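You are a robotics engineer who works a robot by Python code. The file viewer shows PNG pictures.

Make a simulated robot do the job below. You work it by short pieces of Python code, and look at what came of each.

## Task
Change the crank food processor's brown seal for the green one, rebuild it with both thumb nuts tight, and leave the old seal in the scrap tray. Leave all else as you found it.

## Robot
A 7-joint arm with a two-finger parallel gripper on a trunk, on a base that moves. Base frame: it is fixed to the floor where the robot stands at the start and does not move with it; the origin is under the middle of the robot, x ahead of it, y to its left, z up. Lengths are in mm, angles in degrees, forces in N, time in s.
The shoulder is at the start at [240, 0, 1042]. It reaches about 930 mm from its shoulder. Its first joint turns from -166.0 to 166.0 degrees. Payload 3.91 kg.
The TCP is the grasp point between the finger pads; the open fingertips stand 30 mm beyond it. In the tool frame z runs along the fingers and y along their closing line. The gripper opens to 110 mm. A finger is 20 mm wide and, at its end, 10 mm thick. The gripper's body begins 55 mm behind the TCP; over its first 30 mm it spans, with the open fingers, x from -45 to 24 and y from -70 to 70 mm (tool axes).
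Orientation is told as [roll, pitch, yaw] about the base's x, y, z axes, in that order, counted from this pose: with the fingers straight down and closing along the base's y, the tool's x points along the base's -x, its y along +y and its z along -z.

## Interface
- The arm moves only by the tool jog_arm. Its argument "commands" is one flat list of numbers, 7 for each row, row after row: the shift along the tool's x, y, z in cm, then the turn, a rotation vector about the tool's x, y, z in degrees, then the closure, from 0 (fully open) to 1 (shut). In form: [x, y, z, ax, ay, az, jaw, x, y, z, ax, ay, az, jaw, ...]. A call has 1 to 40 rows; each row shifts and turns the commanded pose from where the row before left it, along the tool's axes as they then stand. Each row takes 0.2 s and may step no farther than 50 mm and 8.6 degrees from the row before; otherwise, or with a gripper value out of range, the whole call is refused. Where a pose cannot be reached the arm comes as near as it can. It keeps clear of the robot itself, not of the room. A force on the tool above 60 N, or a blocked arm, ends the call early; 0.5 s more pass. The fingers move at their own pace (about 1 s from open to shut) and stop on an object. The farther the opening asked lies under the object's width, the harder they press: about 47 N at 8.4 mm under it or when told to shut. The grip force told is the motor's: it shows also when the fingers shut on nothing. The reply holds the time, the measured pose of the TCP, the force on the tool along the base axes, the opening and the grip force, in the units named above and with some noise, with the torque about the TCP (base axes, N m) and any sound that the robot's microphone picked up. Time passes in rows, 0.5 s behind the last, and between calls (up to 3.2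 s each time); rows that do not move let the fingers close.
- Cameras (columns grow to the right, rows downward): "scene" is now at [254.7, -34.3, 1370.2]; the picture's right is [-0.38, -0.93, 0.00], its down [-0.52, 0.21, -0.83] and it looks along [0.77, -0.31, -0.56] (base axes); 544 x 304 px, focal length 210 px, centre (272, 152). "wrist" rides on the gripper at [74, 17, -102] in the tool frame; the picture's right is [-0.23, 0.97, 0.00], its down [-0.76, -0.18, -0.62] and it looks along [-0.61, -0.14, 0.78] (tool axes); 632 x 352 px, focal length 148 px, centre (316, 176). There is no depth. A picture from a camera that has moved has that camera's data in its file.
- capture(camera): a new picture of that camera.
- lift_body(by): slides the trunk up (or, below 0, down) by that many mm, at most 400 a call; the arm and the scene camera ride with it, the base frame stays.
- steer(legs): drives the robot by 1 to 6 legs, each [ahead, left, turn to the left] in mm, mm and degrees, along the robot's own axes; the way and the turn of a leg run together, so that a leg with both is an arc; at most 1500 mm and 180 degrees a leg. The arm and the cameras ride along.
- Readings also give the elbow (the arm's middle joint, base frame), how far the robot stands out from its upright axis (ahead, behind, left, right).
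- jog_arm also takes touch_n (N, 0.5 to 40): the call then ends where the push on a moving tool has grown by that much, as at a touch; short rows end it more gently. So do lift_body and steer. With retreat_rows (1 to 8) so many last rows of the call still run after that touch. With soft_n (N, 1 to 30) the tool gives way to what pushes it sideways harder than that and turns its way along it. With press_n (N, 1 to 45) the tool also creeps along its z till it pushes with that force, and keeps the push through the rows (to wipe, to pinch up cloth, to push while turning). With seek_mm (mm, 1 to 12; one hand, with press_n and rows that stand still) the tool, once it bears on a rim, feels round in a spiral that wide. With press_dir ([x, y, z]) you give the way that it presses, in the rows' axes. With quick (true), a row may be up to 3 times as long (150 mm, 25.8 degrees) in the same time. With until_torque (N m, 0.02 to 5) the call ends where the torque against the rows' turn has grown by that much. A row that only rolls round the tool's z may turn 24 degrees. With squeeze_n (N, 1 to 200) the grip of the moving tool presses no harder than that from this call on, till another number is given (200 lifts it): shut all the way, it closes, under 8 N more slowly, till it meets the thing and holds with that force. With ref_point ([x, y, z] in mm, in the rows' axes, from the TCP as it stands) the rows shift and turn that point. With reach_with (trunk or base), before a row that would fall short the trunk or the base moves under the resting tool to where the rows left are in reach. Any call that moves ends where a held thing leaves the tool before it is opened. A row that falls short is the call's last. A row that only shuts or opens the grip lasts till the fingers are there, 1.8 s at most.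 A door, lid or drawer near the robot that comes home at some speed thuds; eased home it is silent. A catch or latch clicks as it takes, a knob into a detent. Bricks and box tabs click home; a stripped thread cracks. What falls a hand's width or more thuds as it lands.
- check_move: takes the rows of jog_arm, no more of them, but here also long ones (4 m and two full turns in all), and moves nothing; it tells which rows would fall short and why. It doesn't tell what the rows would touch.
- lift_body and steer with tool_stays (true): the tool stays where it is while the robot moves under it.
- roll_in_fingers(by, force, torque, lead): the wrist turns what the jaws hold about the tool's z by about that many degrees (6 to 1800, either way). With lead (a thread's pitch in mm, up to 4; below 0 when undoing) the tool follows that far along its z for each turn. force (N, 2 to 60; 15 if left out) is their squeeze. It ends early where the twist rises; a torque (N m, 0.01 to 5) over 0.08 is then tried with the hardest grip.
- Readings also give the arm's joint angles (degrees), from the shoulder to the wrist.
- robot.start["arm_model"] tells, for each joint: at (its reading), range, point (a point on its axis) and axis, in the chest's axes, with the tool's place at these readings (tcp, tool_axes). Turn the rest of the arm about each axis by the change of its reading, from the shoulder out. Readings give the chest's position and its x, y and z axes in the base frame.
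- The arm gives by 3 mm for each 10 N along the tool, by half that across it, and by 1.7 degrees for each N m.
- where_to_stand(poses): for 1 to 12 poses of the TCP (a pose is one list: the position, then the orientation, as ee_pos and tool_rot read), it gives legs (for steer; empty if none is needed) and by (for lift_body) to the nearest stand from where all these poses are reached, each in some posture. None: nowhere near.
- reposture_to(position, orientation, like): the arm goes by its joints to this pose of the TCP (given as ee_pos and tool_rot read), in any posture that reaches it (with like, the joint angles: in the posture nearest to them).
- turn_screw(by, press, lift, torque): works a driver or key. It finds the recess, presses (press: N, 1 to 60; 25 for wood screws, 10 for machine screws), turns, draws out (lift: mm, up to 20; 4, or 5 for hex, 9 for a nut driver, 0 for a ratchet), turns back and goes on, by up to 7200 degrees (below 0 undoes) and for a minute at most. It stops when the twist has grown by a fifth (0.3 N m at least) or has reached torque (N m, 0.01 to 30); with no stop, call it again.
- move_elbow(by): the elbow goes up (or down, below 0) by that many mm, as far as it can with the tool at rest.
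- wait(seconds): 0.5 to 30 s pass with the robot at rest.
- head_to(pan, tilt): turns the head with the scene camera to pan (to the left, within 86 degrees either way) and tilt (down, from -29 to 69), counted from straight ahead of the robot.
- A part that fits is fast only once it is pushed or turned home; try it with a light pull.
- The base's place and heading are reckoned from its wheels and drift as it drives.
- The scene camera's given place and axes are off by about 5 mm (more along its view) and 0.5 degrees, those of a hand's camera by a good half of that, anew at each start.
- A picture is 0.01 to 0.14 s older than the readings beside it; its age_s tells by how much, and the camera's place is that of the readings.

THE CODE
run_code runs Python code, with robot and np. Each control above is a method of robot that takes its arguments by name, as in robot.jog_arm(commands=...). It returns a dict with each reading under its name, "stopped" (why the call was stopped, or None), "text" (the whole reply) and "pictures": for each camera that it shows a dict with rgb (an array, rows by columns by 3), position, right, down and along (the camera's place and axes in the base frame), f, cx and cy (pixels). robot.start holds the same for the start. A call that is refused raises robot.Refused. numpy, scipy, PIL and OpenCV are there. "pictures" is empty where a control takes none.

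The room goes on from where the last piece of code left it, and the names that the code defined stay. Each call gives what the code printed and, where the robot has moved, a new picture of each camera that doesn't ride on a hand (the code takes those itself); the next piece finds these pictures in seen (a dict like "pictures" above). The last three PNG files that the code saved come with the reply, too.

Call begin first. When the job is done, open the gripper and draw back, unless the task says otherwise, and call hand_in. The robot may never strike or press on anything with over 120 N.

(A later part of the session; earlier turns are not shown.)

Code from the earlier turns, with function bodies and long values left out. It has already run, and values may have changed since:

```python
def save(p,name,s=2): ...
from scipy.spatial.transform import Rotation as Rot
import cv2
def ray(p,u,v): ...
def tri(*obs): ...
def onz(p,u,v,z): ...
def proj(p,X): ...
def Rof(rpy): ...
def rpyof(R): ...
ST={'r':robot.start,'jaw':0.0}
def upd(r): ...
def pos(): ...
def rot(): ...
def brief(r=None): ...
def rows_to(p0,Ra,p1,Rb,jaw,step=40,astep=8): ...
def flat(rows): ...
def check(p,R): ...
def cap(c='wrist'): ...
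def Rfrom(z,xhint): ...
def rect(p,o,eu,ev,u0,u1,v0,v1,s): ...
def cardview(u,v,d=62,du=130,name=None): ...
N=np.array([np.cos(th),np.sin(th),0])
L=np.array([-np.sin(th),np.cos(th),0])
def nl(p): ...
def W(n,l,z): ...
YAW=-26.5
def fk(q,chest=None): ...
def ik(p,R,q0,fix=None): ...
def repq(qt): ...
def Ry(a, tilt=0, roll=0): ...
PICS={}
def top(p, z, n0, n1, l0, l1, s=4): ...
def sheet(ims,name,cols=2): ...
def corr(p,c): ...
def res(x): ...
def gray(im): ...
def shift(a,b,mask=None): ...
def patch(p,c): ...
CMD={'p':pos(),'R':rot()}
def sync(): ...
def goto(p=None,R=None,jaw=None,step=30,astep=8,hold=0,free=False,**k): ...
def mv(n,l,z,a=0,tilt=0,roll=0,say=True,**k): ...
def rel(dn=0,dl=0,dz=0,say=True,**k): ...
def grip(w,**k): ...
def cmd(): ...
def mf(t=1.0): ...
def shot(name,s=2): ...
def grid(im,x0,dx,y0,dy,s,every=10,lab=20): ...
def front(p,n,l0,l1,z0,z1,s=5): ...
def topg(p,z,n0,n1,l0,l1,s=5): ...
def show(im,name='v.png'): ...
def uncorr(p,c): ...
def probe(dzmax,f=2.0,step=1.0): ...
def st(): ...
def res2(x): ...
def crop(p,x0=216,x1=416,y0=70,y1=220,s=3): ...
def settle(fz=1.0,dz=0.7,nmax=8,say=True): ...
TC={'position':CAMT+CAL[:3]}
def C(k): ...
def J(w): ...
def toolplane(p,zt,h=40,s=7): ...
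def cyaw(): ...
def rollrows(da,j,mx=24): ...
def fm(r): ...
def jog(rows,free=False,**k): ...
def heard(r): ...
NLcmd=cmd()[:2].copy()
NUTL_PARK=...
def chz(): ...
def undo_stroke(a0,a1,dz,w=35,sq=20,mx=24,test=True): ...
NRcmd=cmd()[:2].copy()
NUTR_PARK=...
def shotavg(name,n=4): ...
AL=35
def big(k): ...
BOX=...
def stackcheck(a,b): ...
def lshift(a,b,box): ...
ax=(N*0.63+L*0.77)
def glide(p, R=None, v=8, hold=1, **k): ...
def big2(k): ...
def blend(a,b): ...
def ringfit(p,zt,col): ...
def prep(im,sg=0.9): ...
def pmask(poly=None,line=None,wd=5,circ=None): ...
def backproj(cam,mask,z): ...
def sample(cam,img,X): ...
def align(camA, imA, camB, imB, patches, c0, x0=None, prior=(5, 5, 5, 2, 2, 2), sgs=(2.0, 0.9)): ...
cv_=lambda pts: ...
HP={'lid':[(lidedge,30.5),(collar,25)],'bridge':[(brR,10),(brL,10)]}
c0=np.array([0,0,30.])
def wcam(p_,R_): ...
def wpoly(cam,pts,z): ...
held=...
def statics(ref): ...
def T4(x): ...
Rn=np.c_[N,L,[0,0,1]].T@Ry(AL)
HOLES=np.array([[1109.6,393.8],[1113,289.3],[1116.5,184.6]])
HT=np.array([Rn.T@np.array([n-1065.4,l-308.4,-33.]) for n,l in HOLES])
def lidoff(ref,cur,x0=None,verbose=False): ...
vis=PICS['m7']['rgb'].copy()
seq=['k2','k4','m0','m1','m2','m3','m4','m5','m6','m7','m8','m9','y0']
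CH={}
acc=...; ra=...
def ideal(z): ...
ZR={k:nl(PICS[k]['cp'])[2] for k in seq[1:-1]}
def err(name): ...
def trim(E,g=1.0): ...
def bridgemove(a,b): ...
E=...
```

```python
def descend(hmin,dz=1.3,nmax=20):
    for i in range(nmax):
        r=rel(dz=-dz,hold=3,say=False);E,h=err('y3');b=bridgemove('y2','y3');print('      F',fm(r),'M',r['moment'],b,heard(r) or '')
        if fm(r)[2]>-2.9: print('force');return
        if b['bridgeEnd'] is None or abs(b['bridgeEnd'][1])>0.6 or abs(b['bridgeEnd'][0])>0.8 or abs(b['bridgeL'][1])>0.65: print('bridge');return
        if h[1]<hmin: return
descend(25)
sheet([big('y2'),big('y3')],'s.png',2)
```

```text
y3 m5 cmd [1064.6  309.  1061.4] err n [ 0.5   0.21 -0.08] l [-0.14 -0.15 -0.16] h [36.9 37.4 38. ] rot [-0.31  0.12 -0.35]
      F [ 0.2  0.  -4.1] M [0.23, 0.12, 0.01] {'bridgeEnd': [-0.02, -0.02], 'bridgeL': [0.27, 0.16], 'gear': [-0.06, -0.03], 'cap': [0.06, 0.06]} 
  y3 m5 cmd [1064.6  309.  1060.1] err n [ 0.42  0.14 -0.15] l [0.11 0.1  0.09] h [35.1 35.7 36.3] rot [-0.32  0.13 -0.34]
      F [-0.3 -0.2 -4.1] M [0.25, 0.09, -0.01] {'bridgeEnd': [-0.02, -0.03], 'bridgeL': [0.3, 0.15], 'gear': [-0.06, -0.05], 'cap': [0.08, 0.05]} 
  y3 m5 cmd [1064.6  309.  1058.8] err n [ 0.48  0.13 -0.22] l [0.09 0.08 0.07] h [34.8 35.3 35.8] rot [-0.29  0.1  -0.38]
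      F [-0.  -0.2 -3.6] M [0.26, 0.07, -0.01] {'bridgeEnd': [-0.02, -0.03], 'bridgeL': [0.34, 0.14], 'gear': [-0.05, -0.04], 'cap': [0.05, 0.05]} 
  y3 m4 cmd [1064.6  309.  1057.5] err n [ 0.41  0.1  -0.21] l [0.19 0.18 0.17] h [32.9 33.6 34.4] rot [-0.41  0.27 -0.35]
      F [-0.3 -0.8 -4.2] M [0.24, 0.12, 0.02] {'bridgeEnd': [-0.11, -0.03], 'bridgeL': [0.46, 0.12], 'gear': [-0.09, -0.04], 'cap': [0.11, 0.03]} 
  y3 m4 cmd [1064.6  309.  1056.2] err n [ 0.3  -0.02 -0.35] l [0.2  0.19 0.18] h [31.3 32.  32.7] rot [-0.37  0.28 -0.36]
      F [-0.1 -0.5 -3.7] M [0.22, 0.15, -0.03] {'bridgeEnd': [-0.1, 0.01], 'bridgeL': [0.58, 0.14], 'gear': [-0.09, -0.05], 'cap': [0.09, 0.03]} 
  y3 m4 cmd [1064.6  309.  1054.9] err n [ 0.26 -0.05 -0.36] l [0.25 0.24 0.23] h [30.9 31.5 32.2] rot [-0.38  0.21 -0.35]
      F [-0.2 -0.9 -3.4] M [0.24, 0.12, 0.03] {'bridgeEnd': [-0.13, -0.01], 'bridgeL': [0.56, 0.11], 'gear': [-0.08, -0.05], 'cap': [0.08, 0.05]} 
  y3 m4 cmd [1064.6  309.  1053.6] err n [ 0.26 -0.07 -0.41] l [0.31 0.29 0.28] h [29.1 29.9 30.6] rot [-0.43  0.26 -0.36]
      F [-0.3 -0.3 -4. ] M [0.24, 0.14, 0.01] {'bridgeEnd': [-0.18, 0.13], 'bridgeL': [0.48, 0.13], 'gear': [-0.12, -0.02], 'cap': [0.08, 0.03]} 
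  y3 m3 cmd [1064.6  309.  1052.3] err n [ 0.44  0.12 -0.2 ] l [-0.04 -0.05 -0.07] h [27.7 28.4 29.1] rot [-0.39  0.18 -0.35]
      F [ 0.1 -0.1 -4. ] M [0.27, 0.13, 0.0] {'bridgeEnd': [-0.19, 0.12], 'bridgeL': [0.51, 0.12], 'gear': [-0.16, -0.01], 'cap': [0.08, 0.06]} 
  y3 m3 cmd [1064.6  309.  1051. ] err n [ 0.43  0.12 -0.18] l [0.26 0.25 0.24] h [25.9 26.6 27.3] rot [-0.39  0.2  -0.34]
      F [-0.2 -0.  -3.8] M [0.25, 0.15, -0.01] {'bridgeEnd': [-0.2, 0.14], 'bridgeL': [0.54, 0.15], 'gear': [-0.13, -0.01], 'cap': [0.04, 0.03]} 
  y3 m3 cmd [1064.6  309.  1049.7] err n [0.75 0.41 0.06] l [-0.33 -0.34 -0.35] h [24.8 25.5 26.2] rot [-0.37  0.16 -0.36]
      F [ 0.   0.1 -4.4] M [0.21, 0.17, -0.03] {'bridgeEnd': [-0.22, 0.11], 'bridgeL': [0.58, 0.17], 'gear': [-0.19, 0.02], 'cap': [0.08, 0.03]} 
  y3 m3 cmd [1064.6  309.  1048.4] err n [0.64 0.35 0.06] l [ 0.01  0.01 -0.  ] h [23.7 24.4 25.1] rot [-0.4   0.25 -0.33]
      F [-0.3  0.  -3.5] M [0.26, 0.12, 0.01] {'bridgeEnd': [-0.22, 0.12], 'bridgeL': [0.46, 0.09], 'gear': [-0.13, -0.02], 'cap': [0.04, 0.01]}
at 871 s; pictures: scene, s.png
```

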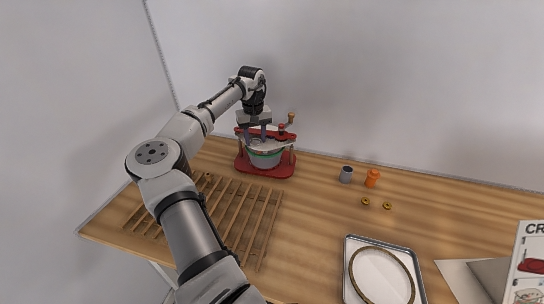

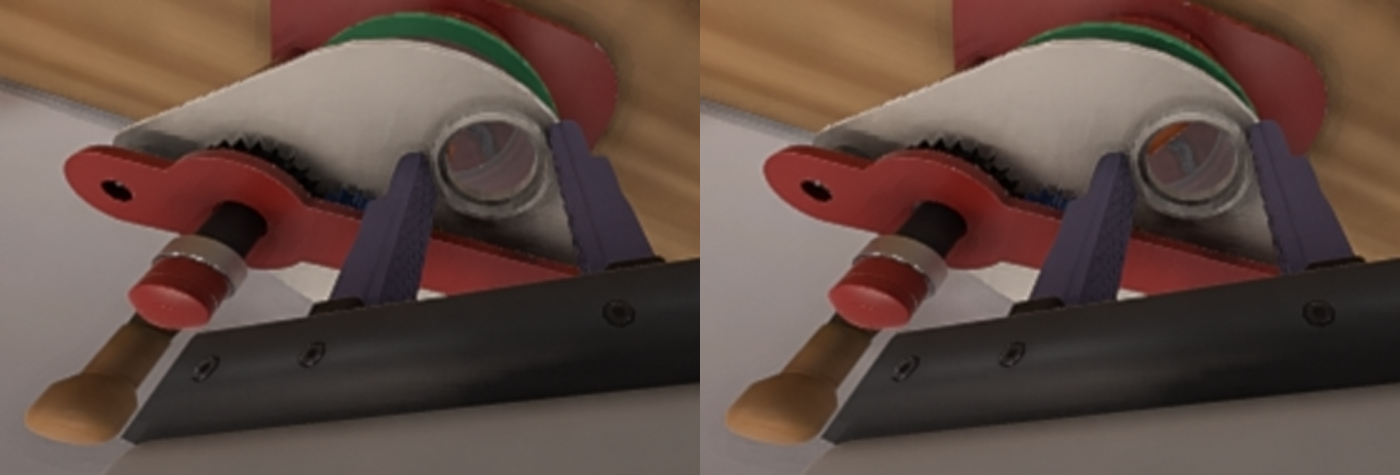

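```python
BOX['bridgeEnd']=(166,192,170,190)
print(bridgemove('y2','y3'))
descend(11,dz=1.2)
sheet([big('m1'),big('y3')],'s.png',2)
```

```text
{'bridgeEnd': [-0.08, 0.05], 'bridgeL': [0.46, 0.09], 'gear': [-0.13, -0.02], 'cap': [0.04, 0.01]}
  y3 m3 cmd [1064.6  309.  1047.2] err n [ 0.54  0.19 -0.16] l [0.1  0.09 0.08] h [22.2 22.9 23.6] rot [-0.4   0.2  -0.36]
      F [-0.4 -0.4 -4.2] M [0.21, 0.13, 0.03] {'bridgeEnd': [-0.02, 0.07], 'bridgeL': [0.57, 0.13], 'gear': [-0.18, 0.02], 'cap': [0.08, 0.02]} 
  y3 m2 cmd [1064.6  309.  1046. ] err n [ 0.49  0.13 -0.22] l [0.09 0.08 0.07] h [21.7 22.4 23.1] rot [-0.39  0.19 -0.36]
      F [-0.2 -0.8 -3.8] M [0.25, 0.12, 0.04] {'bridgeEnd': [-0.04, 0.06], 'bridgeL': [0.48, 0.05], 'gear': [-0.16, -0.01], 'cap': [0.06, -0.0]} 
  y3 m2 cmd [1064.6  309.  1044.8] err n [ 0.37 -0.01 -0.38] l [0.16 0.15 0.13] h [20.3 21.  21.7] rot [-0.4   0.13 -0.37]
      F [-0.2 -0.6 -3.4] M [0.23, 0.13, 0.0] {'bridgeEnd': [-0.08, 0.05], 'bridgeL': [0.41, 0.01], 'gear': [-0.17, -0.02], 'cap': [0.06, 0.04]} 
  y3 m2 cmd [1064.6  309.  1043.6] err n [ 0.6   0.29 -0.02] l [-0.12 -0.13 -0.14] h [19.1 19.8 20.5] rot [-0.39  0.21 -0.33]
      F [-0.2 -0.1 -4. ] M [0.26, 0.08, 0.01] {'bridgeEnd': [-0.05, 0.06], 'bridgeL': [0.27, -0.03], 'gear': [-0.2, 0.03], 'cap': [0.07, 0.03]} 
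  y3 m2 cmd [1064.6  309.  1042.4] err n [0.53 0.28 0.02] l [0.09 0.08 0.07] h [18.8 19.4 20.1] rot [-0.39  0.3  -0.3 ]
      F [-0.3 -0.2 -4. ] M [0.24, 0.15, 0.03] {'bridgeEnd': [-0.0, 0.1], 'bridgeL': [0.36, 0.01], 'gear': [-0.14, 0.04], 'cap': [0.08, 0.04]} 
  y3 m2 cmd [1064.6  309.  1041.2] err n [0.6  0.32 0.04] l [0.03 0.02 0.01] h [16.5 17.3 18.1] rot [-0.43  0.27 -0.31]
      F [-0.4 -0.3 -4.2] M [0.23, 0.17, 0.05] {'bridgeEnd': [0.01, 0.09], 'bridgeL': [0.33, -0.01], 'gear': [-0.13, 0.07], 'cap': [0.08, 0.05]} 
  y3 m1 cmd [1064.6  309.  1040. ] err n [0.75 0.41 0.08] l [-0.57 -0.58 -0.59] h [15.5 16.2 16.9] rot [-0.4   0.22 -0.34]
      F [-0.1 -0.1 -3.6] M [0.27, 0.17, 0.02] {'bridgeEnd': [-0.02, 0.08], 'bridgeL': [0.28, 0.01], 'gear': [-0.15, 0.06], 'cap': [0.07, 0.08]} 
  y3 m1 cmd [1064.6  309.  1038.8] err n [ 0.62  0.28 -0.07] l [-0.38 -0.39 -0.4 ] h [13.7 14.5 15.3] rot [-0.43  0.24 -0.34]
      F [-0.   0.2 -4. ] M [0.25, 0.1, -0.02] {'bridgeEnd': [0.08, 0.13], 'bridgeL': [0.29, -0.01], 'gear': [-0.16, 0.05], 'cap': [0.07, 0.08]} 
  y3 m1 cmd [1064.6  309.  1037.6] err n [0.71 0.35 0.  ] l [-0.17 -0.18 -0.19] h [13.2 13.9 14.7] rot [-0.41  0.18 -0.35]
      F [-0.2  0.1 -4.1] M [0.25, 0.11, -0.02] {'bridgeEnd': [0.14, 0.14], 'bridgeL': [0.3, 0.0], 'gear': [-0.2, 0.04], 'cap': [0.11, 0.06]} 
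  y3 m1 cmd [1064.6  309.  1036.4] err n [ 0.48  0.15 -0.18] l [0.15 0.14 0.13] h [12.  12.8 13.5] rot [-0.41  0.19 -0.33]
      F [-0.5 -0.1 -4. ] M [0.25, 0.14, 0.01] {'bridgeEnd': [0.25, 0.15], 'bridgeL': [0.29, 0.02], 'gear': [-0.16, 0.05], 'cap': [0.11, 0.09]} 
  y3 m1 cmd [1064.6  309.  1035.2] err n [ 0.42  0.07 -0.27] l [0.36 0.35 0.33] h [10.3 11.2 12. ] rot [-0.46  0.12 -0.34]
      F [-0.6 -0.  -4.1] M [0.24, 0.14, -0.01] {'bridgeEnd': [0.28, 0.14], 'bridgeL': [0.23, 0.0], 'gear': [-0.14, 0.03], 'cap': [0.12, 0.09]} 
  y3 m0 cmd [1064.6  309.  1034. ] err n [ 0.37  0.04 -0.28] l [0.33 0.32 0.31] h [ 9.9 10.7 11.4] rot [-0.42  0.22 -0.32]
      F [ 0.1 -0.7 -3.9] M [0.26, 0.12, -0.03] {'bridgeEnd': [0.35, 0.17], 'bridgeL': [0.25, 0.02], 'gear': [-0.16, 0.01], 'cap': [0.11, 0.08]}
at 882 s; pictures: scene, s.png
```

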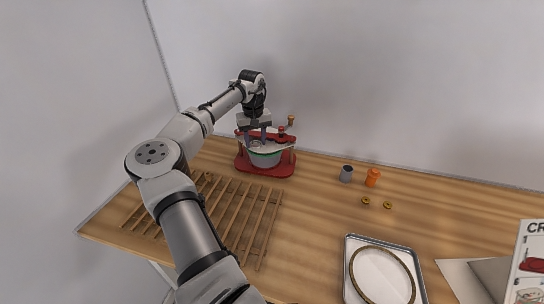

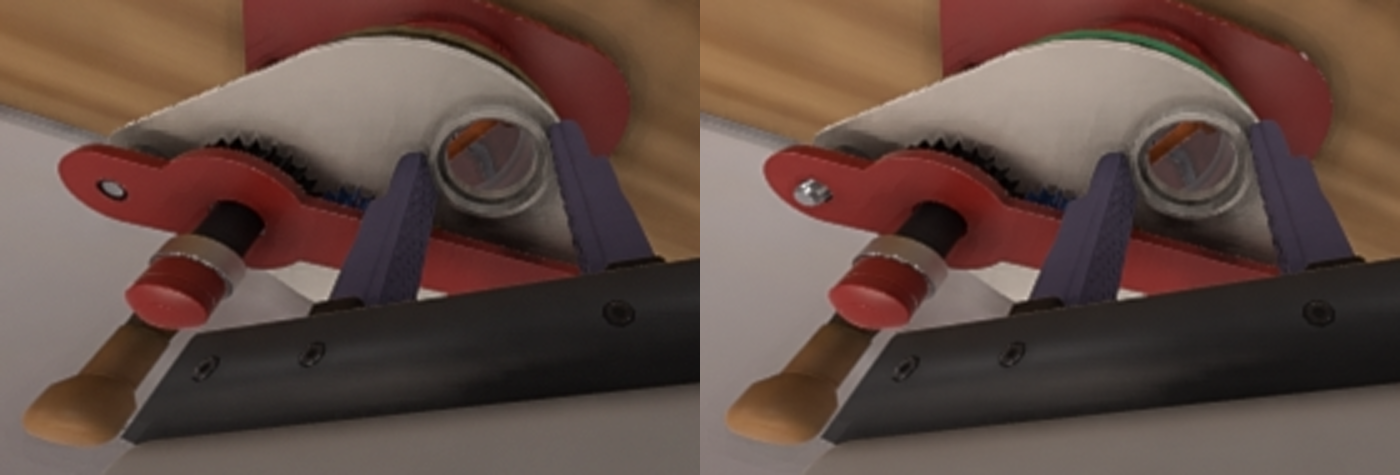

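```python
BOX['bridgeEnd']=(175,195,168,182)
for i in range(16):
    r=rel(dz=-1.2,hold=3)
    if fm(r)[2]>-0.5: break
E,h=err('y4')
for d in (0.1,0.45,0.75):
    goto(R=Rot.from_rotvec(0.35*ax,degrees=True).as_matrix()@CMD['R'],hold=4);st()
    if np.hypot(*ST['r']['moment'][:2])<0.12: break
E,h=err('y5')
sheet([big('k2'),big('y5')],'s.png',2)
```

```text
nlz [1065.6  307.5 1032.2] rpy [-0.4  0.1 34.7] Fm [-0.2 -0.2 -3.8] M [ 0.15  0.21 -0.04] w 47.3 47.0 
nlz [1066.   308.  1031.5] rpy [-0.4  0.1 34.7] Fm [ 0.1 -0.2 -3.8] M [0.13 0.22 0.03] w 47.3 47.0 
nlz [1065.6  310.1 1030.3] rpy [-0.4  0.1 34.7] Fm [-0.1  0.3 -4.1] M [ 0.16  0.22 -0.01] w 47.3 47.0 
nlz [1064.7  308.  1029.3] rpy [-0.4  0.1 34.7] Fm [ 0.1 -0.3 -3.9] M [0.17 0.22 0.02] w 47.3 46.7 
nlz [1064.8  308.8 1028.8] rpy [-0.4  0.1 34.7] Fm [-0.1 -0.1 -4. ] M [0.13 0.24 0.  ] w 47.3 47.4 
nlz [1065.   308.4 1026.2] rpy [-0.4  0.1 34.7] Fm [-0.  -0.3 -3.8] M [ 0.17  0.21 -0.02] w 47.3 47.0 
nlz [1065.1  309.5 1025.4] rpy [-0.4  0.1 34.7] Fm [-0.2 -0.6 -3.6] M [ 0.17  0.18 -0.04] w 47.3 47.2 
nlz [1064.9  308.  1023.9] rpy [-0.4  0.1 34.7] Fm [-0.1  0.2 -4.1] M [0.17 0.24 0.  ] w 47.3 46.5 
nlz [1065.8  308.  1022.4] rpy [-0.2  0.  34.7] Fm [-0.6 -0.6 -3.1] M [0.24 0.2  0.01] w 47.3 46.8 
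nlz [1064.4  309.8 1023.5] rpy [-0.3  0.  34.7] Fm [-0.4 -0.8 -2.2] M [0.25 0.15 0.01] w 47.3 47.2 
nlz [1064.4  309.6 1023.4] rpy [-0.3 -0.1 34.7] Fm [-0.2  0.6 -0. ] M [0.2  0.08 0.  ] w 47.3 47.3 
  y4 k4 cmd [1064.6  309.  1020.8] err n [0.8 0.4 0. ] l [0.44 0.42 0.4 ] h [-0.6 -0.5 -0.4] rot [-0.06 -0.37 -0.35]
nlz [1064.5  309.7 1023.4] rpy [-0.3  0.  34.7] Fm [0.  0.1 0.1] M [ 0.    0.06 -0.01] w 47.3 47.5 
  y5 k4 cmd [1064.6  309.  1020.8] err n [0.81 0.41 0.  ] l [0.44 0.43 0.41] h [-0.6 -0.5 -0.4] rot [-0.07 -0.32 -0.35]
at 893 s; pictures: scene, s.png
```

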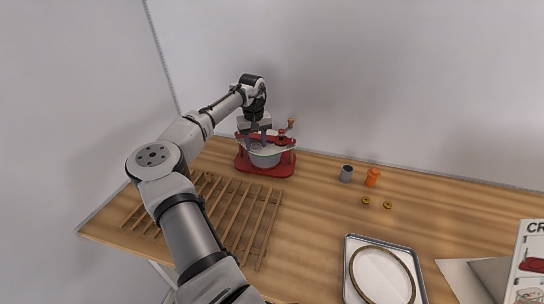

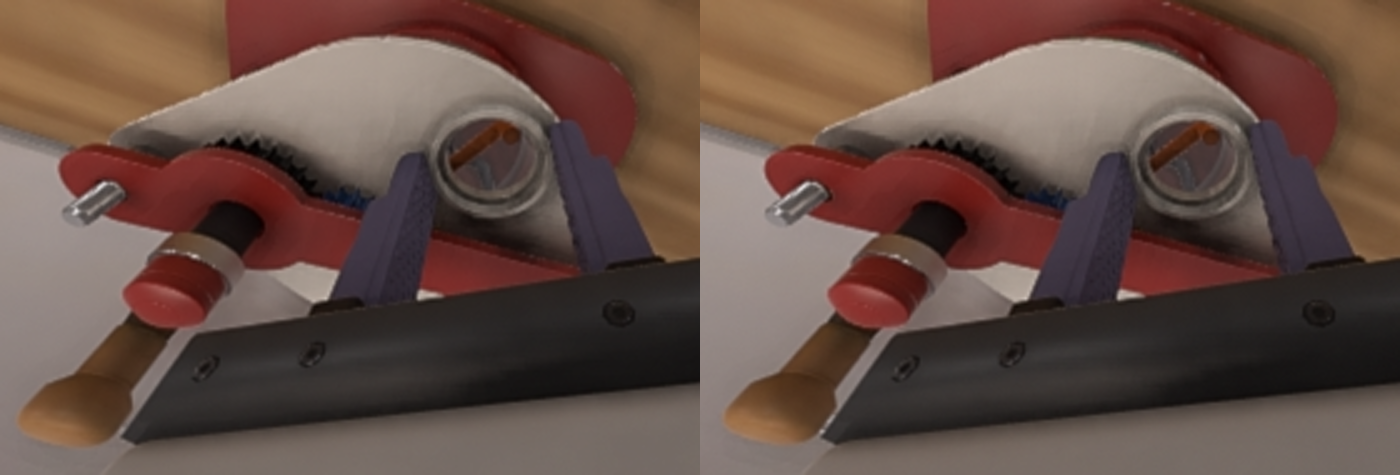

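```python
grip(55);rel(dz=30,step=3,touch_n=4);rel(dz=70)
mv(990,290,1120,0,free=True,jaw=0);mv(1000,290,1075,0,70,free=True)
mv(1058,290,1046,0,72,hold=2)
p=shotavg('f4');print(nl(p['position']))
sheet([front(PICS['f3'],1113,160,420,945,1045,5),front(p,1113,160,420,945,1045,5)],'s.png',1)
mv(990,290,1095,0,70);mv(1000,250,1130,0,0,free=True)
```

```text
nlz [1064.4  309.9 1023.6] rpy [-0.3 -0.1 34.7] Fm [ 0.3  0.  -0.7] M [ 0.    0.01 -0.06] w 54.8 0.1 
nlz [1065.3  308.9 1051.5] rpy [-0.3 -0.1 34.7] F [0.5 0.8 0. ] M [ 0.01 -0.   -0.03] w 54.8 0.1 
nlz [1065.3  307.6 1121.1] rpy [-0.3 -0.1 34.7] F [ 0.4  0.2 -0.2] M [-0.03  0.02  0.  ] w 54.8 0.0 
nlz [ 991.   289.7 1120.4] rpy [ 0.2  0.2 -0.3] F [ 0.4  0.4 -0.5] M [ 0.01  0.05 -0.01] w 110.0 0.0 
nlz [ 999.3  288.6 1075.1] rpy [ -0.7 -70.2   0.6] F [-0.4  0.6  0.2] M [ 0.    0.01 -0.01] w 110.0 0.2 
nlz [1057.9  288.4 1044.8] rpy [ -0.6 -72.    0.5] Fm [ 0.2 -0.1  0.1] M [-0.02  0.01 -0.01] w 110.0 0.0 
[ 942.   303.6 1008.6]
nlz [ 989.5  288.5 1094.3] rpy [  0.6 -70.2  -0.6] F [-0.   0.1 -0.4] M [0.01 0.   0.02] w 110.0 0.0 
nlz [ 999.8  250.6 1129.7] rpy [-0.2 -0.1  0.1] F [ 1.1 -0.4  1. ] M [0.   0.04 0.04] w 110.0 0.1
at 907 s; pictures: scene, s.png
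```

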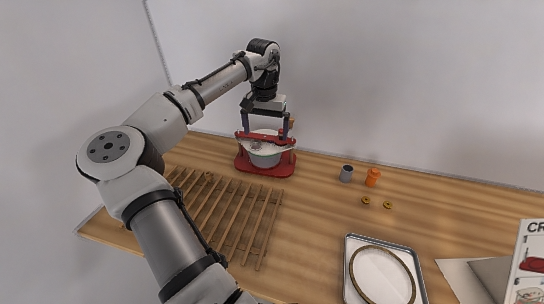

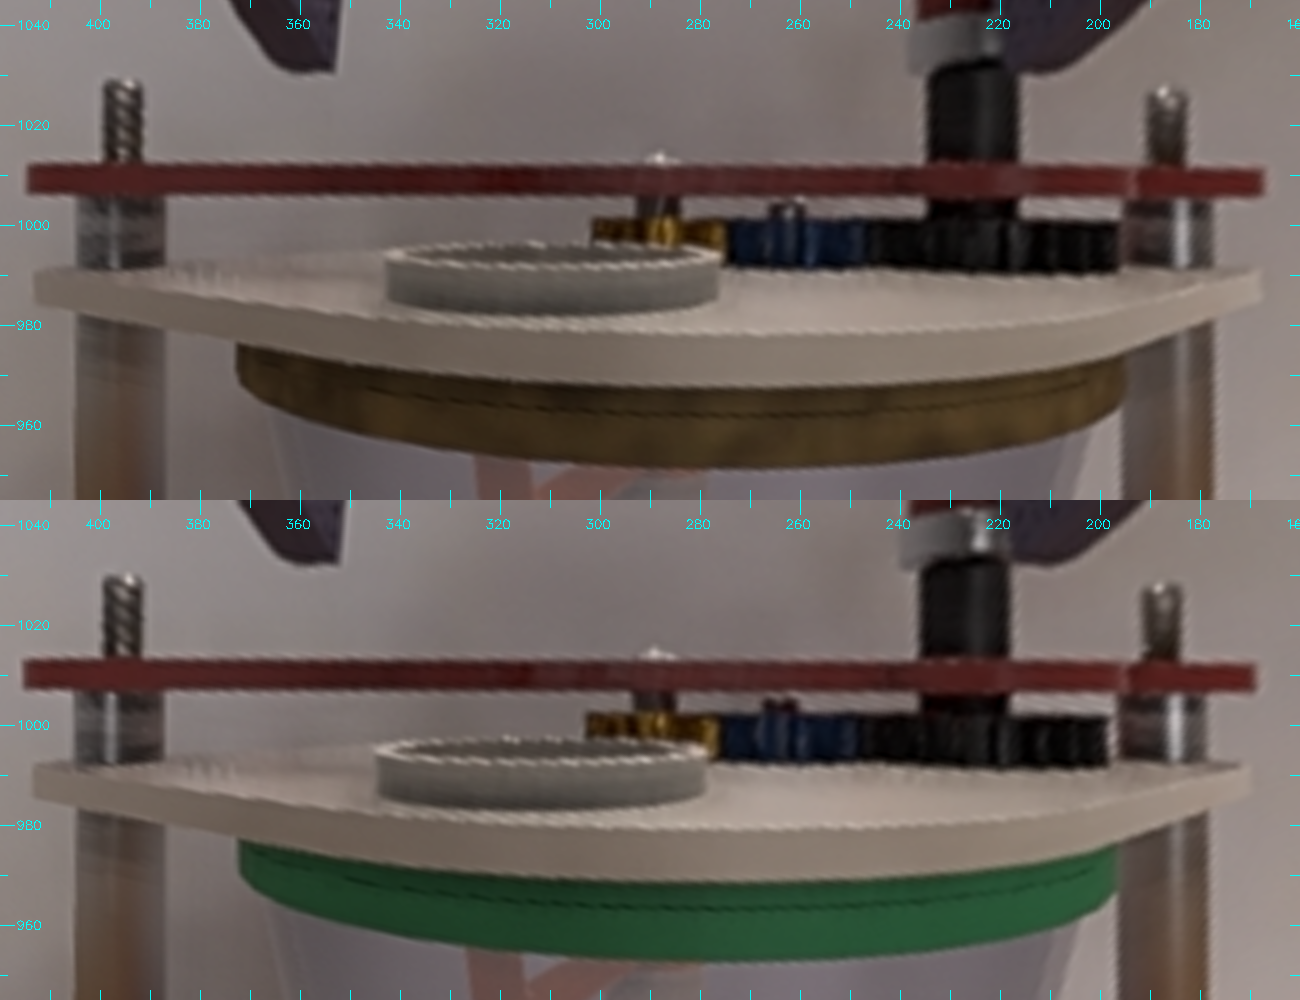

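```python
print(NUTR_PARK,NUTL_PARK,NRcmd,NLcmd)
mv(1010,-170,1100,0,free=True,jaw=J(44));mv(1010.4,-169.6,935,0,free=True,hold=3);p=shotavg('z0',3)
show(toolplane(p,935-893.5,25,12))
```

```text
[1010.2 -169.8  912.1] [1010.1 -100.2  914.6] [1116.1  184.7] [1109.5  394.7]
nlz [1011.8 -168.9 1099.5] rpy [0.1 0.  0.2] F [-0.5  0.9  1.1] M [-0.04 -0.02  0.  ] w 44.2 0.0 
nlz [1011.6 -168.6  934.1] rpy [ 0.1 -0.1  0.2] Fm [ 0.2  0.1 -0.3] M [ 0.02 -0.04  0.01] w 44.2 0.0
at 912 s; pictures: scene, v.png
```

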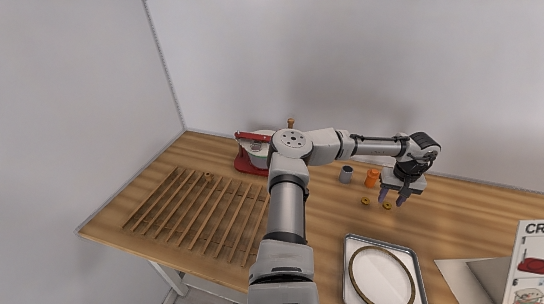

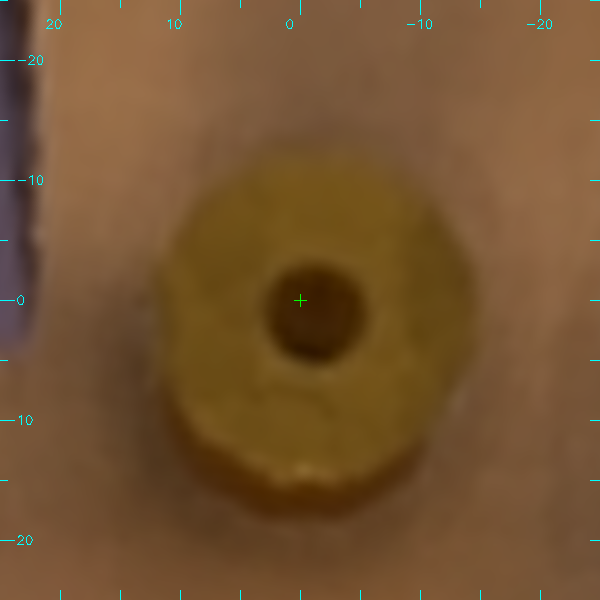

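```python
rel(0,-0.3,912.8-935,step=3,touch_n=3,hold=1);grip(0,squeeze_n=20)
rel(dz=20,step=4);rel(dz=200)
mv(1040,130,1135,60,free=True);mv(1116.3,184.7,1135,105,free=True,hold=2)
mv(1116.3,184.7,1090,105,free=True,hold=3,step=10);p=shotavg('z1',3)
sheet([toolplane(p,19.5,25,12),toolplane(p,1090-1028,25,12)],'s.png',2)
```

```text
nlz [1010.3 -170.1  912.2] rpy [ 0.1 -0.1  0.2] F [-1.1  0.  -0.3] M [-0.   -0.02 -0.01] w 44.2 0.1 
nlz [1010.3 -170.1  912. ] rpy [ 0.1 -0.1  0.2] Fm [-0.1 -0.2 -0.1] M [0.01 0.   0.01] w 26.3 18.3 
nlz [1010.8 -170.4  932.3] rpy [ 0.  -0.1  0.2] F [-0.6  0.4  0.6] M [ 0.    0.04 -0.01] w 26.3 18.1 
nlz [1010.4 -169.3 1134.2] rpy [ 0.1 -0.1  0.2] F [ 0.2  0.5 -0.4] M [ 0.   -0.01 -0.03] w 26.3 17.5 
nlz [1039.2  131.1 1135.4] rpy [ 0.1  0.1 59.8] F [-0.3  0.4  0.3] M [ 0.04 -0.    0.01] w 26.3 18.3 
nlz [1116.3  184.6 1134.2] rpy [  0.    0.  104.9] Fm [ 0.4  0.2 -0.2] M [-0.02 -0.03 -0.02] w 26.3 18.4 
nlz [1117.2  184.7 1088.9] rpy [  0.    0.1 104.8] Fm [ 0.3  0.2 -0.5] M [-0.01 -0.    0.  ] w 26.3 18.2
at 925 s; pictures: scene, s.png
```

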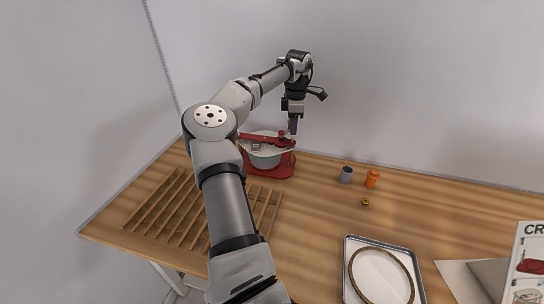

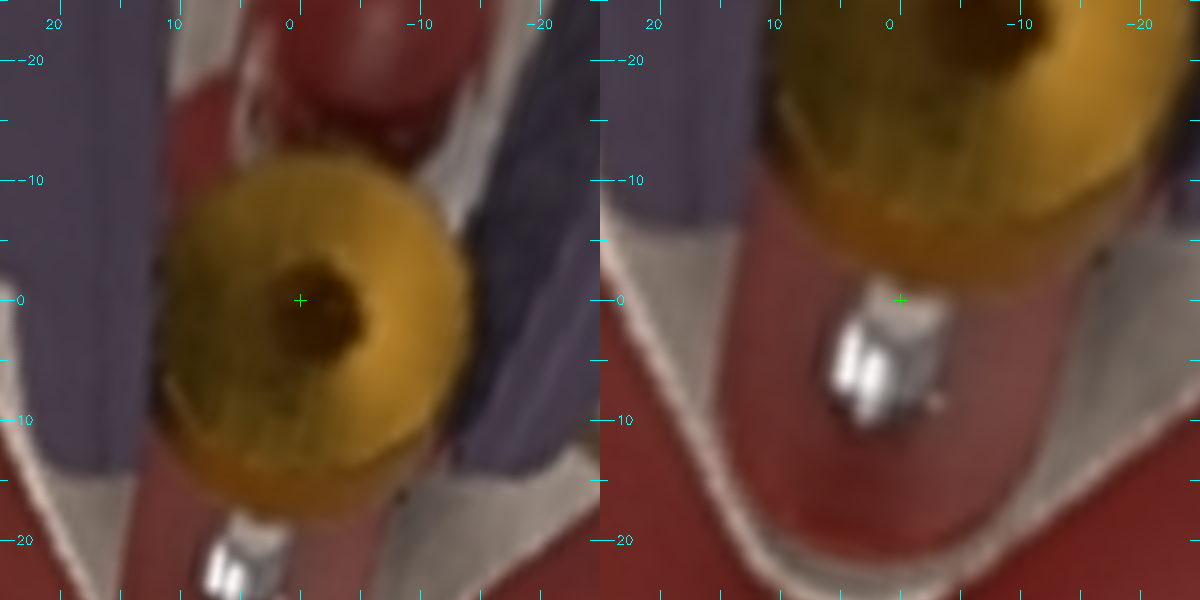

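```python
rel(-0.4,0.3,-25,step=4,touch_n=2,hold=2)
for i in range(16):
    r=rel(dz=-1.2,hold=3)
    if fm(r)[2]>1.5: break
print(cmd(),chz());p=shotavg('z2',3);show(toolplane(p,19.5,25,10))
```

```text
nlz [1118.6  185.5 1064.2] rpy [  0.1   0.  104.9] Fm [ 0.3  0.1 -0.4] M [-0.06  0.    0.  ] w 26.3 18.0 
nlz [1116.8  185.  1064. ] rpy [ -0.1   0.  104.7] Fm [ 0.  -0.3 -0.5] M [ 0.   -0.03  0.02] w 26.3 17.7 
nlz [1117.6  184.8 1062.2] rpy [  0.    0.  104.7] Fm [ 0.1 -0.2 -0.4] M [ 0.    0.   -0.01] w 26.3 18.0 
nlz [1117.4  186.2 1060.5] rpy [  0.    0.  104.7] Fm [-0.2  0.1 -0.5] M [ 0.   -0.03 -0.03] w 26.3 17.6 
nlz [1116.9  185.1 1058.9] rpy [  0.    0.  104.7] Fm [-0.1  0.1 -0.2] M [ 0.04 -0.01 -0.01] w 26.3 17.9 
nlz [1118.5  185.6 1057.4] rpy [  0.    0.  104.7] Fm [-0.4  0.  -0.8] M [ 0.01 -0.02  0.02] w 26.3 17.2 
nlz [1118.5  185.6 1057.2] rpy [  0.    0.  104.7] Fm [ 0.2  0.1 -0.4] M [-0.   -0.02 -0.01] w 26.3 17.9 
nlz [1116.4  184.  1056. ] rpy [  0.    0.  104.7] Fm [ 0.  -0.3 -0.3] M [-0.05  0.02 -0.01] w 26.3 18.2 
nlz [1118.4  185.  1055.2] rpy [  0.    0.  104.7] Fm [ 0.1 -0.  -0.8] M [-0.02  0.   -0.01] w 26.3 17.8 
nlz [1116.7  185.1 1053.4] rpy [  0.    0.  104.7] Fm [-0.2 -0.1 -0.6] M [-0.    0.03 -0.02] w 26.3 17.3 
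nlz [1117.3  184.5 1052. ] rpy [  0.    0.  104.7] Fm [-0.   0.3 -0.2] M [0.   0.   0.01] w 26.3 18.2 
nlz [1116.7  184.8 1051.6] rpy [  0.    0.  104.7] Fm [-1.   0.1 -0.2] M [ 0.01  0.   -0.05] w 26.3 17.9 
nlz [1116.1  186.1 1049.7] rpy [  0.    0.  104.7] Fm [-1.4  0.4 -1.4] M [-0.01  0.03  0.04] w 26.3 18.5 
nlz [1116.1  186.1 1049.7] rpy [  0.1  -0.1 104.9] Fm [-0.9  2.3  2. ] M [ 0.01  0.07 -0.02] w 26.3 18.4 
[1116.1  185.  1049.1] 1164.4
at 939 s; pictures: scene, v.png
```

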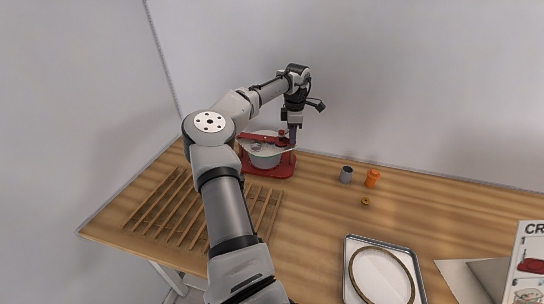

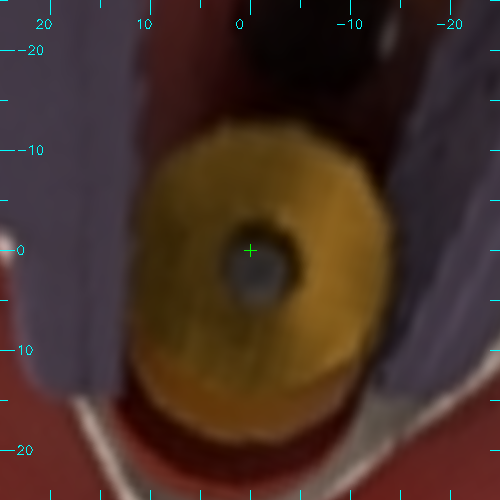

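```python
def tight_stroke(a0,a1,dz,w=34,sq=20,mx=15,first=False,press=0.8,tq=0.12):
    j=J(w)
    if not first:
        jog([[0]*6+[j]]+rollrows(a0-cyaw(),j,mx)+[[0]*6+[j]]*2)
        jog([[0]*6+[1]],squeeze_n=sq)
        if press: rel(dz=-press,say=False)
    r=jog(rollrows(a1-cyaw(),1,mx)+[[0]*6+[1]]*3,until_torque=tq)
    f=nl(np.array(r.get('mean force',r['ft_force'])))
    print(cmd(),pos()[2],'yaw',round(cyaw(),1),'ch',chz(),'F',f,'w',r['grip_width'],'Mz',r['moment'][2],heard(r) or '',r['stopped'] or '')
    if r['stopped']: return 'stop'
    rel(dz=press-dz,say=False);return 'on'
rel(-0.1,0.3,0,say=False)
tR_turn=0
for i in range(4):
    s_=tight_stroke(105,45,0.21,first=(i==0));tR_turn+=60
    if s_!='on': break
z0=cmd()[2]
for i in range(4):
    r=rel(dz=1.4,hold=3)
    if fm(r)[2]<-2.5: break
rel(dz=z0-cmd()[2],hold=2)
```

```text
[1116.   185.3 1049.1] 1049.2 yaw 45.0 ch 1168.0 F [1.4 0.9 2.8] w 26.3 Mz 0.06  
[1116.   185.3 1048.9] 1049.0 yaw 45.0 ch 1168.2 F [ 0.4 -0.6  0. ] w 26.5 Mz -0.03  
[1116.   185.3 1048.7] 1049.4 yaw 45.0 ch 1168.2 F [ 1.5 -0.1  2.7] w 26.5 Mz 0.0  
[1116.   185.3 1048.5] 1049.1 yaw 45.0 ch 1167.4 F [ 1.9 -1.8  2.2] w 26.3 Mz 0.01  
nlz [1117.1  184.8 1049.1] rpy [ 0.1  0.2 45.1] Fm [-0.  -0.8 -2. ] M [ 0.03  0.01 -0.05] w 26.3 18.1 
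nlz [1117.1  184.8 1049.1] rpy [ 0.1  0.2 45. ] Fm [-0.7 -2.4 -7. ] M [-0.05 -0.   -0.04] w 26.3 17.9 
nlz [1117.1  184.8 1049.1] rpy [ 0.1  0.2 45.1] Fm [-0.4 -1.   0.3] M [-0.04  0.01 -0.02] w 26.3 18.0
at 961 s; pictures: scene
```

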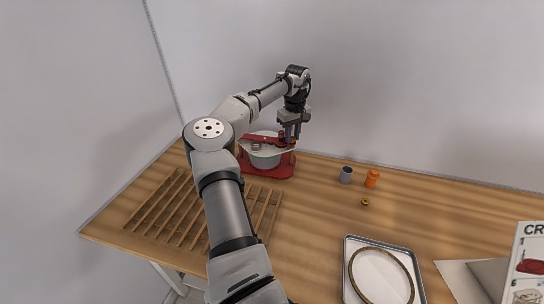

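```python
for i in range(24):
    s_=tight_stroke(105,45,0.19,press=0.4,mx=12);tR_turn+=60
    if s_!='on': break
print(tR_turn);st();p=shotavg('z3',3);show(toolplane(p,19.5,25,10))
```

```text
[1116.   185.3 1048.7] 1049.3 yaw 45.0 ch 1169.9 F [ 1.  -2.3  0.4] w 26.5 Mz 0.04  
[1116.   185.3 1048.5] 1049.3 yaw 45.0 ch 1167.7 F [ 0.9 -2.   0.5] w 26.5 Mz -0.03  
[1116.   185.3 1048.3] 1047.9 yaw 45.0 ch 1170.2 F [ 4.1 -0.   0.2] w 26.5 Mz 0.03  
[1116.   185.3 1048.1] 1047.3 yaw 45.0 ch 1170.2 F [ 1.3 -2.7 -0.3] w 26.6 Mz 0.06  
[1116.   185.3 1047.9] 1046.8 yaw 45.0 ch 1170.2 F [ 0.5 -0.1 -0. ] w 26.7 Mz -0.02  
[1116.   185.3 1047.7] 1046.8 yaw 45.0 ch 1170.2 F [ 1.7 -1.7  0. ] w 26.4 Mz 0.03  
[1116.   185.3 1047.5] 1047.4 yaw 45.0 ch 1169.9 F [ 3.4 -0.1  0.3] w 26.5 Mz 0.01  
[1116.   185.3 1047.4] 1048.3 yaw 45.0 ch 1170.2 F [ 1.3 -1.9 -0.2] w 26.6 Mz -0.02  
[1116.   185.3 1047.2] 1046.4 yaw 45.0 ch 1170.2 F [ 3.1 -0.7  0.4] w 26.7 Mz 0.01  
[1116.   185.3 1047. ] 1046.8 yaw 45.0 ch 1169.4 F [ 1.2 -2.   0.5] w 26.7 Mz -0.01  
[1116.   185.3 1046.8] 1046.3 yaw 45.0 ch 1169.4 F [ 3.5 -0.1  0.6] w 26.4 Mz -0.01  
[1116.   185.3 1046.6] 1046.3 yaw 45.0 ch 1169.4 F [ 1.5 -1.9 -0.1] w 26.8 Mz 0.01  
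[1116.   185.3 1046.4] 1046.0 yaw 45.0 ch 1169.0 F [ 4.   0.5 -0.1] w 26.5 Mz 0.01  
[1116.   185.3 1046.2] 1046.3 yaw 45.0 ch 1169.4 F [4.  0.5 0.4] w 26.2 Mz 0.05  
[1116.   185.3 1046. ] 1046.0 yaw 45.0 ch 1169.4 F [ 1.4 -2.2  0.3] w 26.6 Mz 0.05  
[1116.   185.3 1045.8] 1047.1 yaw 45.0 ch 1169.4 F [4.2 0.3 2.8] w 26.7 Mz 0.03  
[1116.   185.3 1045.6] 1045.7 yaw 45.0 ch 1168.1 F [ 3.4  0.1 -0.2] w 26.2 Mz 0.02  
[1116.   185.3 1045.5] 1045.1 yaw 45.0 ch 1169.8 F [ 0.4 -0.2 -0.2] w 26.7 Mz -0.04  
[1116.   185.3 1045.3] 1045.2 yaw 45.0 ch 1168.0 F [ 4.7 -1.3  2.4] w 26.6 Mz 0.03  
[1116.   185.3 1045.1] 1043.5 yaw 45.0 ch 1170.1 F [ 3.   0.1 -0.1] w 26.3 Mz 0.08  
[1116.4  185.2 1043.5] 1043.5 yaw 93.8 ch 1170.1 F [ 0.1  0.3 -0.9] w 26.3 Mz -0.09  stopped in row 3: the torque grew by the amount asked; the commanded pose is now the measured one
1500
nlz [1116.4  185.2 1043.5] rpy [ 0.  -0.1 93.8] F [ 0.1  0.3 -0.9] M [-0.01 -0.   -0.09] w 26.3 16.7 ['stopped in row 3: the torque grew by the amount asked; the commanded pose is now the measured one']
at 1090 s; pictures: scene, v.png
```

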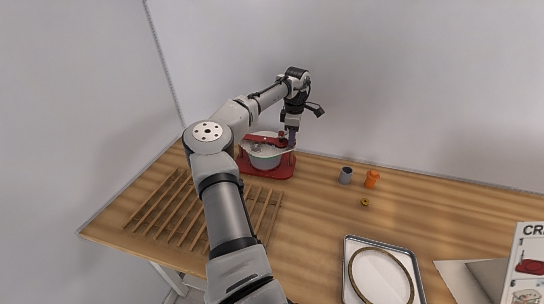

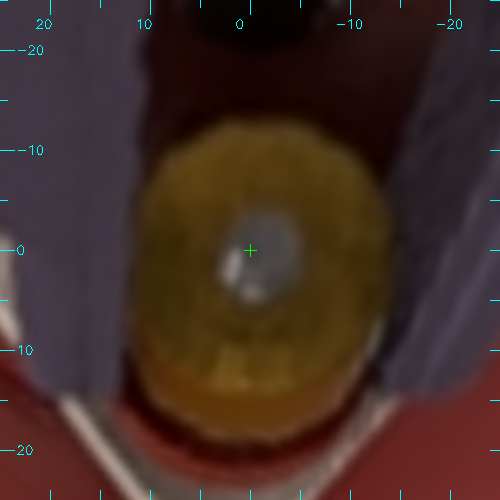

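```python
def mz(n=3):
    return round(float(np.mean([upd(robot.wait(seconds=0.5))['moment'][2] for i in range(n)])),3)
def snug(tq=0.45,da=0.5,nmax=30):
    grip(0,squeeze_n=45)
    for i in range(nmax):
        r=jog([[0,0,0,0,0,da,1]]+[[0]*6+[1]]*2);h=heard(r);m=mz(2)
        print(round(cyaw(),1),round(ST['r']['tool_rot'][2]-YAW,1),'Mz',m,'w',ST['r']['grip_width'],fm(ST['r']),h or '')
        if m>tq or h: break
shotavg('z4',3);snug(0.35,nmax=16);shotavg('z5',3)
sheet([topg(PICS[k],1012.6,1070,1160,150,260,5) for k in('z4','z5')],'s.png',2)
```

```text
nlz [1116.4  185.2 1043.5] rpy [ 0.  -0.1 93.9] Fm [ 0.   0.1 -1.2] M [-0.05 -0.1   0.02] w 26.2 45.2 
93.3 93.8 Mz 0.0 w 26.2 [ -2.5  -0.3 -11.5] 
92.8 93.3 Mz 0.06 w 26.2 [ -2.6   0.2 -12. ] 
92.3 93.0 Mz 0.065 w 26.2 [ -2.6  -0.8 -11.4] 
91.8 92.6 Mz 0.065 w 26.2 [ -2.5  -0.  -11.6] 
91.3 91.9 Mz 0.065 w 26.2 [ -2.9  -0.7 -10.9] 
90.8 91.5 Mz 0.06 w 26.2 [ -3.1   0.  -11.6] 
90.3 90.9 Mz 0.085 w 26.2 [ -3.1  -0.2 -11.2] 
89.8 90.5 Mz 0.09 w 26.2 [ -2.8  -0.1 -11.3] 
89.3 89.9 Mz 0.07 w 26.2 [ -2.9   0.  -11.5] 
88.8 89.5 Mz 0.085 w 26.2 [ -3.1  -0.4 -11.1] 
88.3 88.8 Mz 0.085 w 26.2 [ -2.5  -0.4 -12.3] 
87.8 88.5 Mz 0.07 w 26.2 [ -3.3  -0.5 -12.4] 
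87.3 87.9 Mz 0.095 w 26.2 [ -3.6  -0.1 -12.6] 
86.8 87.3 Mz 0.1 w 26.2 [ -3.9  -0.4 -12.4] 
86.3 86.9 Mz 0.07 w 26.2 [ -4.1  -0.5 -12.8] 
85.8 86.4 Mz 0.1 w 26.2 [ -4.3  -0.2 -12.3]
at 1118 s; pictures: scene, s.png
```

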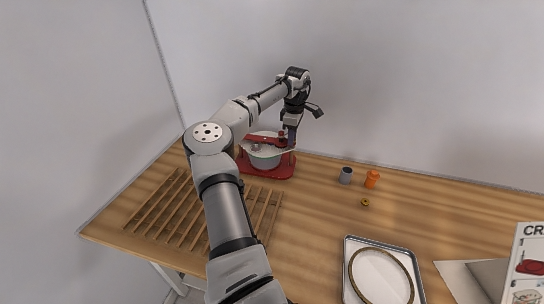

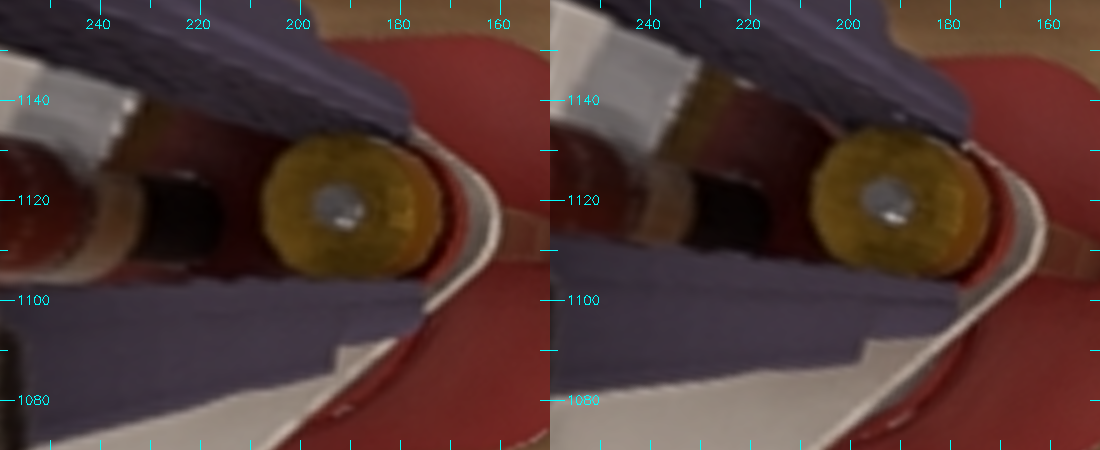

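```python
def relieve(nmax=6,tol=1.5):
    for i in range(nmax):
        r=jog([[0]*6+[ST['jaw']]]*4);f=fm(r)
        if np.abs(f).max()<tol: break
        d=np.clip(f*np.array([0.1,0.1,0.2]),-1.5,1.5);rel(*d,say=False)
    print('relieved',f,cmd(),chz())
def snug(tq=0.45,da=2,nmax=30,amin=-999):
    for i in range(nmax):
        if cyaw()-da<amin: return 'range'
        r=jog([[0,0,0,0,0,da,1]]+[[0]*6+[1]]*2);h=heard(r);m=mz(2)
        print(round(cyaw(),1),round(ST['r']['tool_rot'][2]-YAW,1),'Mz',m,'w',ST['r']['grip_width'],fm(ST['r']),h or '')
        if m>tq or h: return 'torque'
        if np.abs(fm(ST['r'])).max()>6: relieve()
relieve()
print(snug(0.3,2,20,45))
```

```text
relieved [0.2 0.2 3.2] [1116.4  185.4 1040.3] 1169.4
83.8 84.3 Mz 0.065 w 26.2 [0.8 0.2 3. ] 
81.8 82.3 Mz 0.105 w 26.2 [0.7 0.2 2.2] 
79.8 80.4 Mz 0.08 w 26.2 [1.2 0.1 2.2] 
77.8 78.2 Mz 0.105 w 26.2 [0.8 0.  2.3] 
75.8 76.4 Mz 0.09 w 26.2 [3.9 1.2 2.8] 
73.8 74.5 Mz 0.105 w 26.2 [4.3 0.2 2.3] 
71.8 72.1 Mz 0.1 w 26.2 [4.6 0.8 2.9] 
69.8 70.3 Mz 0.07 w 26.2 [4.9 0.7 3.6] 
67.8 68.4 Mz 0.1 w 26.2 [4.5 0.8 3.2] 
65.8 66.4 Mz 0.115 w 26.2 [4.1 0.1 2.7] 
63.8 64.5 Mz 0.095 w 26.2 [4.4 0.1 2.9] 
61.8 62.1 Mz 0.08 w 26.2 [4.2 0.4 2.8] 
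59.8 60.3 Mz 0.1 w 26.2 [3.7 0.6 2.7] 
57.8 58.5 Mz 0.12 w 26.2 [3.9 0.7 2.7] 
55.8 56.5 Mz 0.14 w 26.2 [ 3.2 -0.   3. ] 
53.8 54.5 Mz 0.135 w 26.2 [4.4 0.6 2.7] 
51.8 52.3 Mz 0.125 w 26.2 [4.8 0.6 3.5] 
49.8 50.2 Mz 0.145 w 26.2 [5.1 0.2 3.4] 
47.8 48.4 Mz 0.09 w 26.2 [4.2 1.  3.1] 
45.8 46.3 Mz 0.125 w 26.2 [ 5.  -1.2  2.4] 
None
at 1161 s; pictures: scene
```

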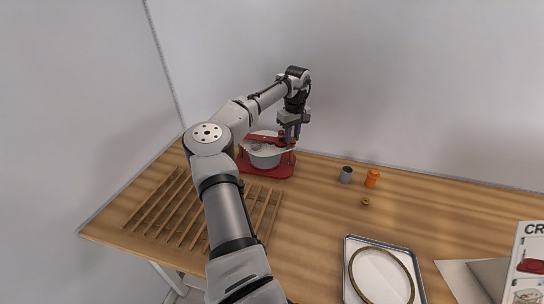

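```python
j=J(34);jog([[0]*6+[j]]);mv(1116.3,185.2,1044.5,45,jaw=j,hold=3)
jog(rollrows(60,j,15)+[[0]*6+[j]]*4);st();p=shotavg('z6',2);show(toolplane(p,19,25,10))
grip(0,squeeze_n=45);relieve(tol=2.0)
print(snug(0.175,3,10,45))
```

```text
nlz [1117.   185.2 1047.3] rpy [ 0.  -0.1 45.3] Fm [ 0.5  0.2 -0.1] M [0.03 0.03 0.01] w 34.3 0.1 
nlz [1117.4  184.9 1047.3] rpy [  0.1  -0.2 105.2] Fm [-0.1 -0.1  0.2] M [0.04 0.04 0.01] w 34.3 0.0 
nlz [1117.1  184.9 1047.3] rpy [  0.1  -0.2 105.2] Fm [-0.3 -0.2 -0.4] M [0.03 0.   0.05] w 26.4 46.9 
relieved [-1.1 -0.4  0.2] [1116.3  185.2 1044.5] 1169.3
102.0 102.7 Mz 0.14 w 26.4 [ 0.1 -0.  -0.4] 
99.0 99.7 Mz 0.09 w 26.4 [-0.2  0.2 -0.3] 
96.0 96.8 Mz 0.12 w 26.4 [-0.  -0.1  0.2] 
93.0 93.8 Mz 0.11 w 26.4 [-0.   0.4 -0. ] 
90.0 90.6 Mz 0.175 w 26.4 [-0.2  0.   0.4] 
87.0 87.7 Mz 0.14 w 26.4 [-0.  -0.   0.2] 
84.0 84.6 Mz 0.14 w 26.4 [3.2 0.4 0. ] 
81.0 81.8 Mz 0.145 w 26.4 [3.4 0.7 0.2] 
78.0 78.6 Mz 0.125 w 26.4 [ 3.   0.4 -0. ] 
75.0 75.7 Mz 0.12 w 26.4 [ 3.6  0.2 -0.4] 
None
at 1184 s; pictures: scene, v.png
```

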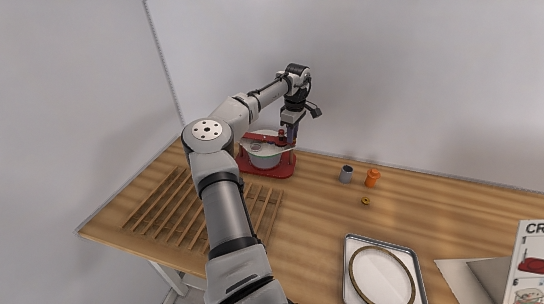

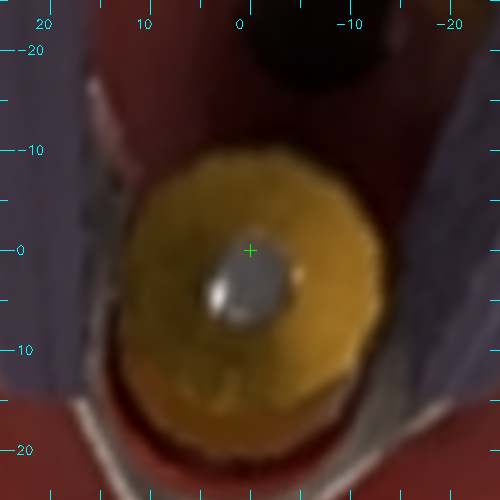

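```python
for da in (-3,-3,3,3,4,4,4):
    r=jog([[0,0,0,0,0,da,1]]+[[0]*6+[1]]*2);h=heard(r);m=mz(8)
    print(round(cyaw(),1),'Mz',m,'w',ST['r']['grip_width'],fm(ST['r']),h or '')
    if h: break
```

```text
78.0 Mz -0.046 w 26.4 [3.5 0.5 0.5] 
81.0 Mz -0.06 w 26.4 [-0.5 -0.2 -0.4] 
78.0 Mz 0.084 w 26.4 [ 0.3 -0.   0.3] 
75.0 Mz 0.109 w 26.4 [ 0.5  0.3 -0.5] 
71.0 Mz 0.096 w 26.4 [0.1 0.4 0. ] 
67.0 Mz 0.114 w 26.4 [ 0.5  0.  -0.4] 
63.0 Mz 0.139 w 26.4 [2.7 0.4 0. ]
at 1217 s; pictures: scene
```

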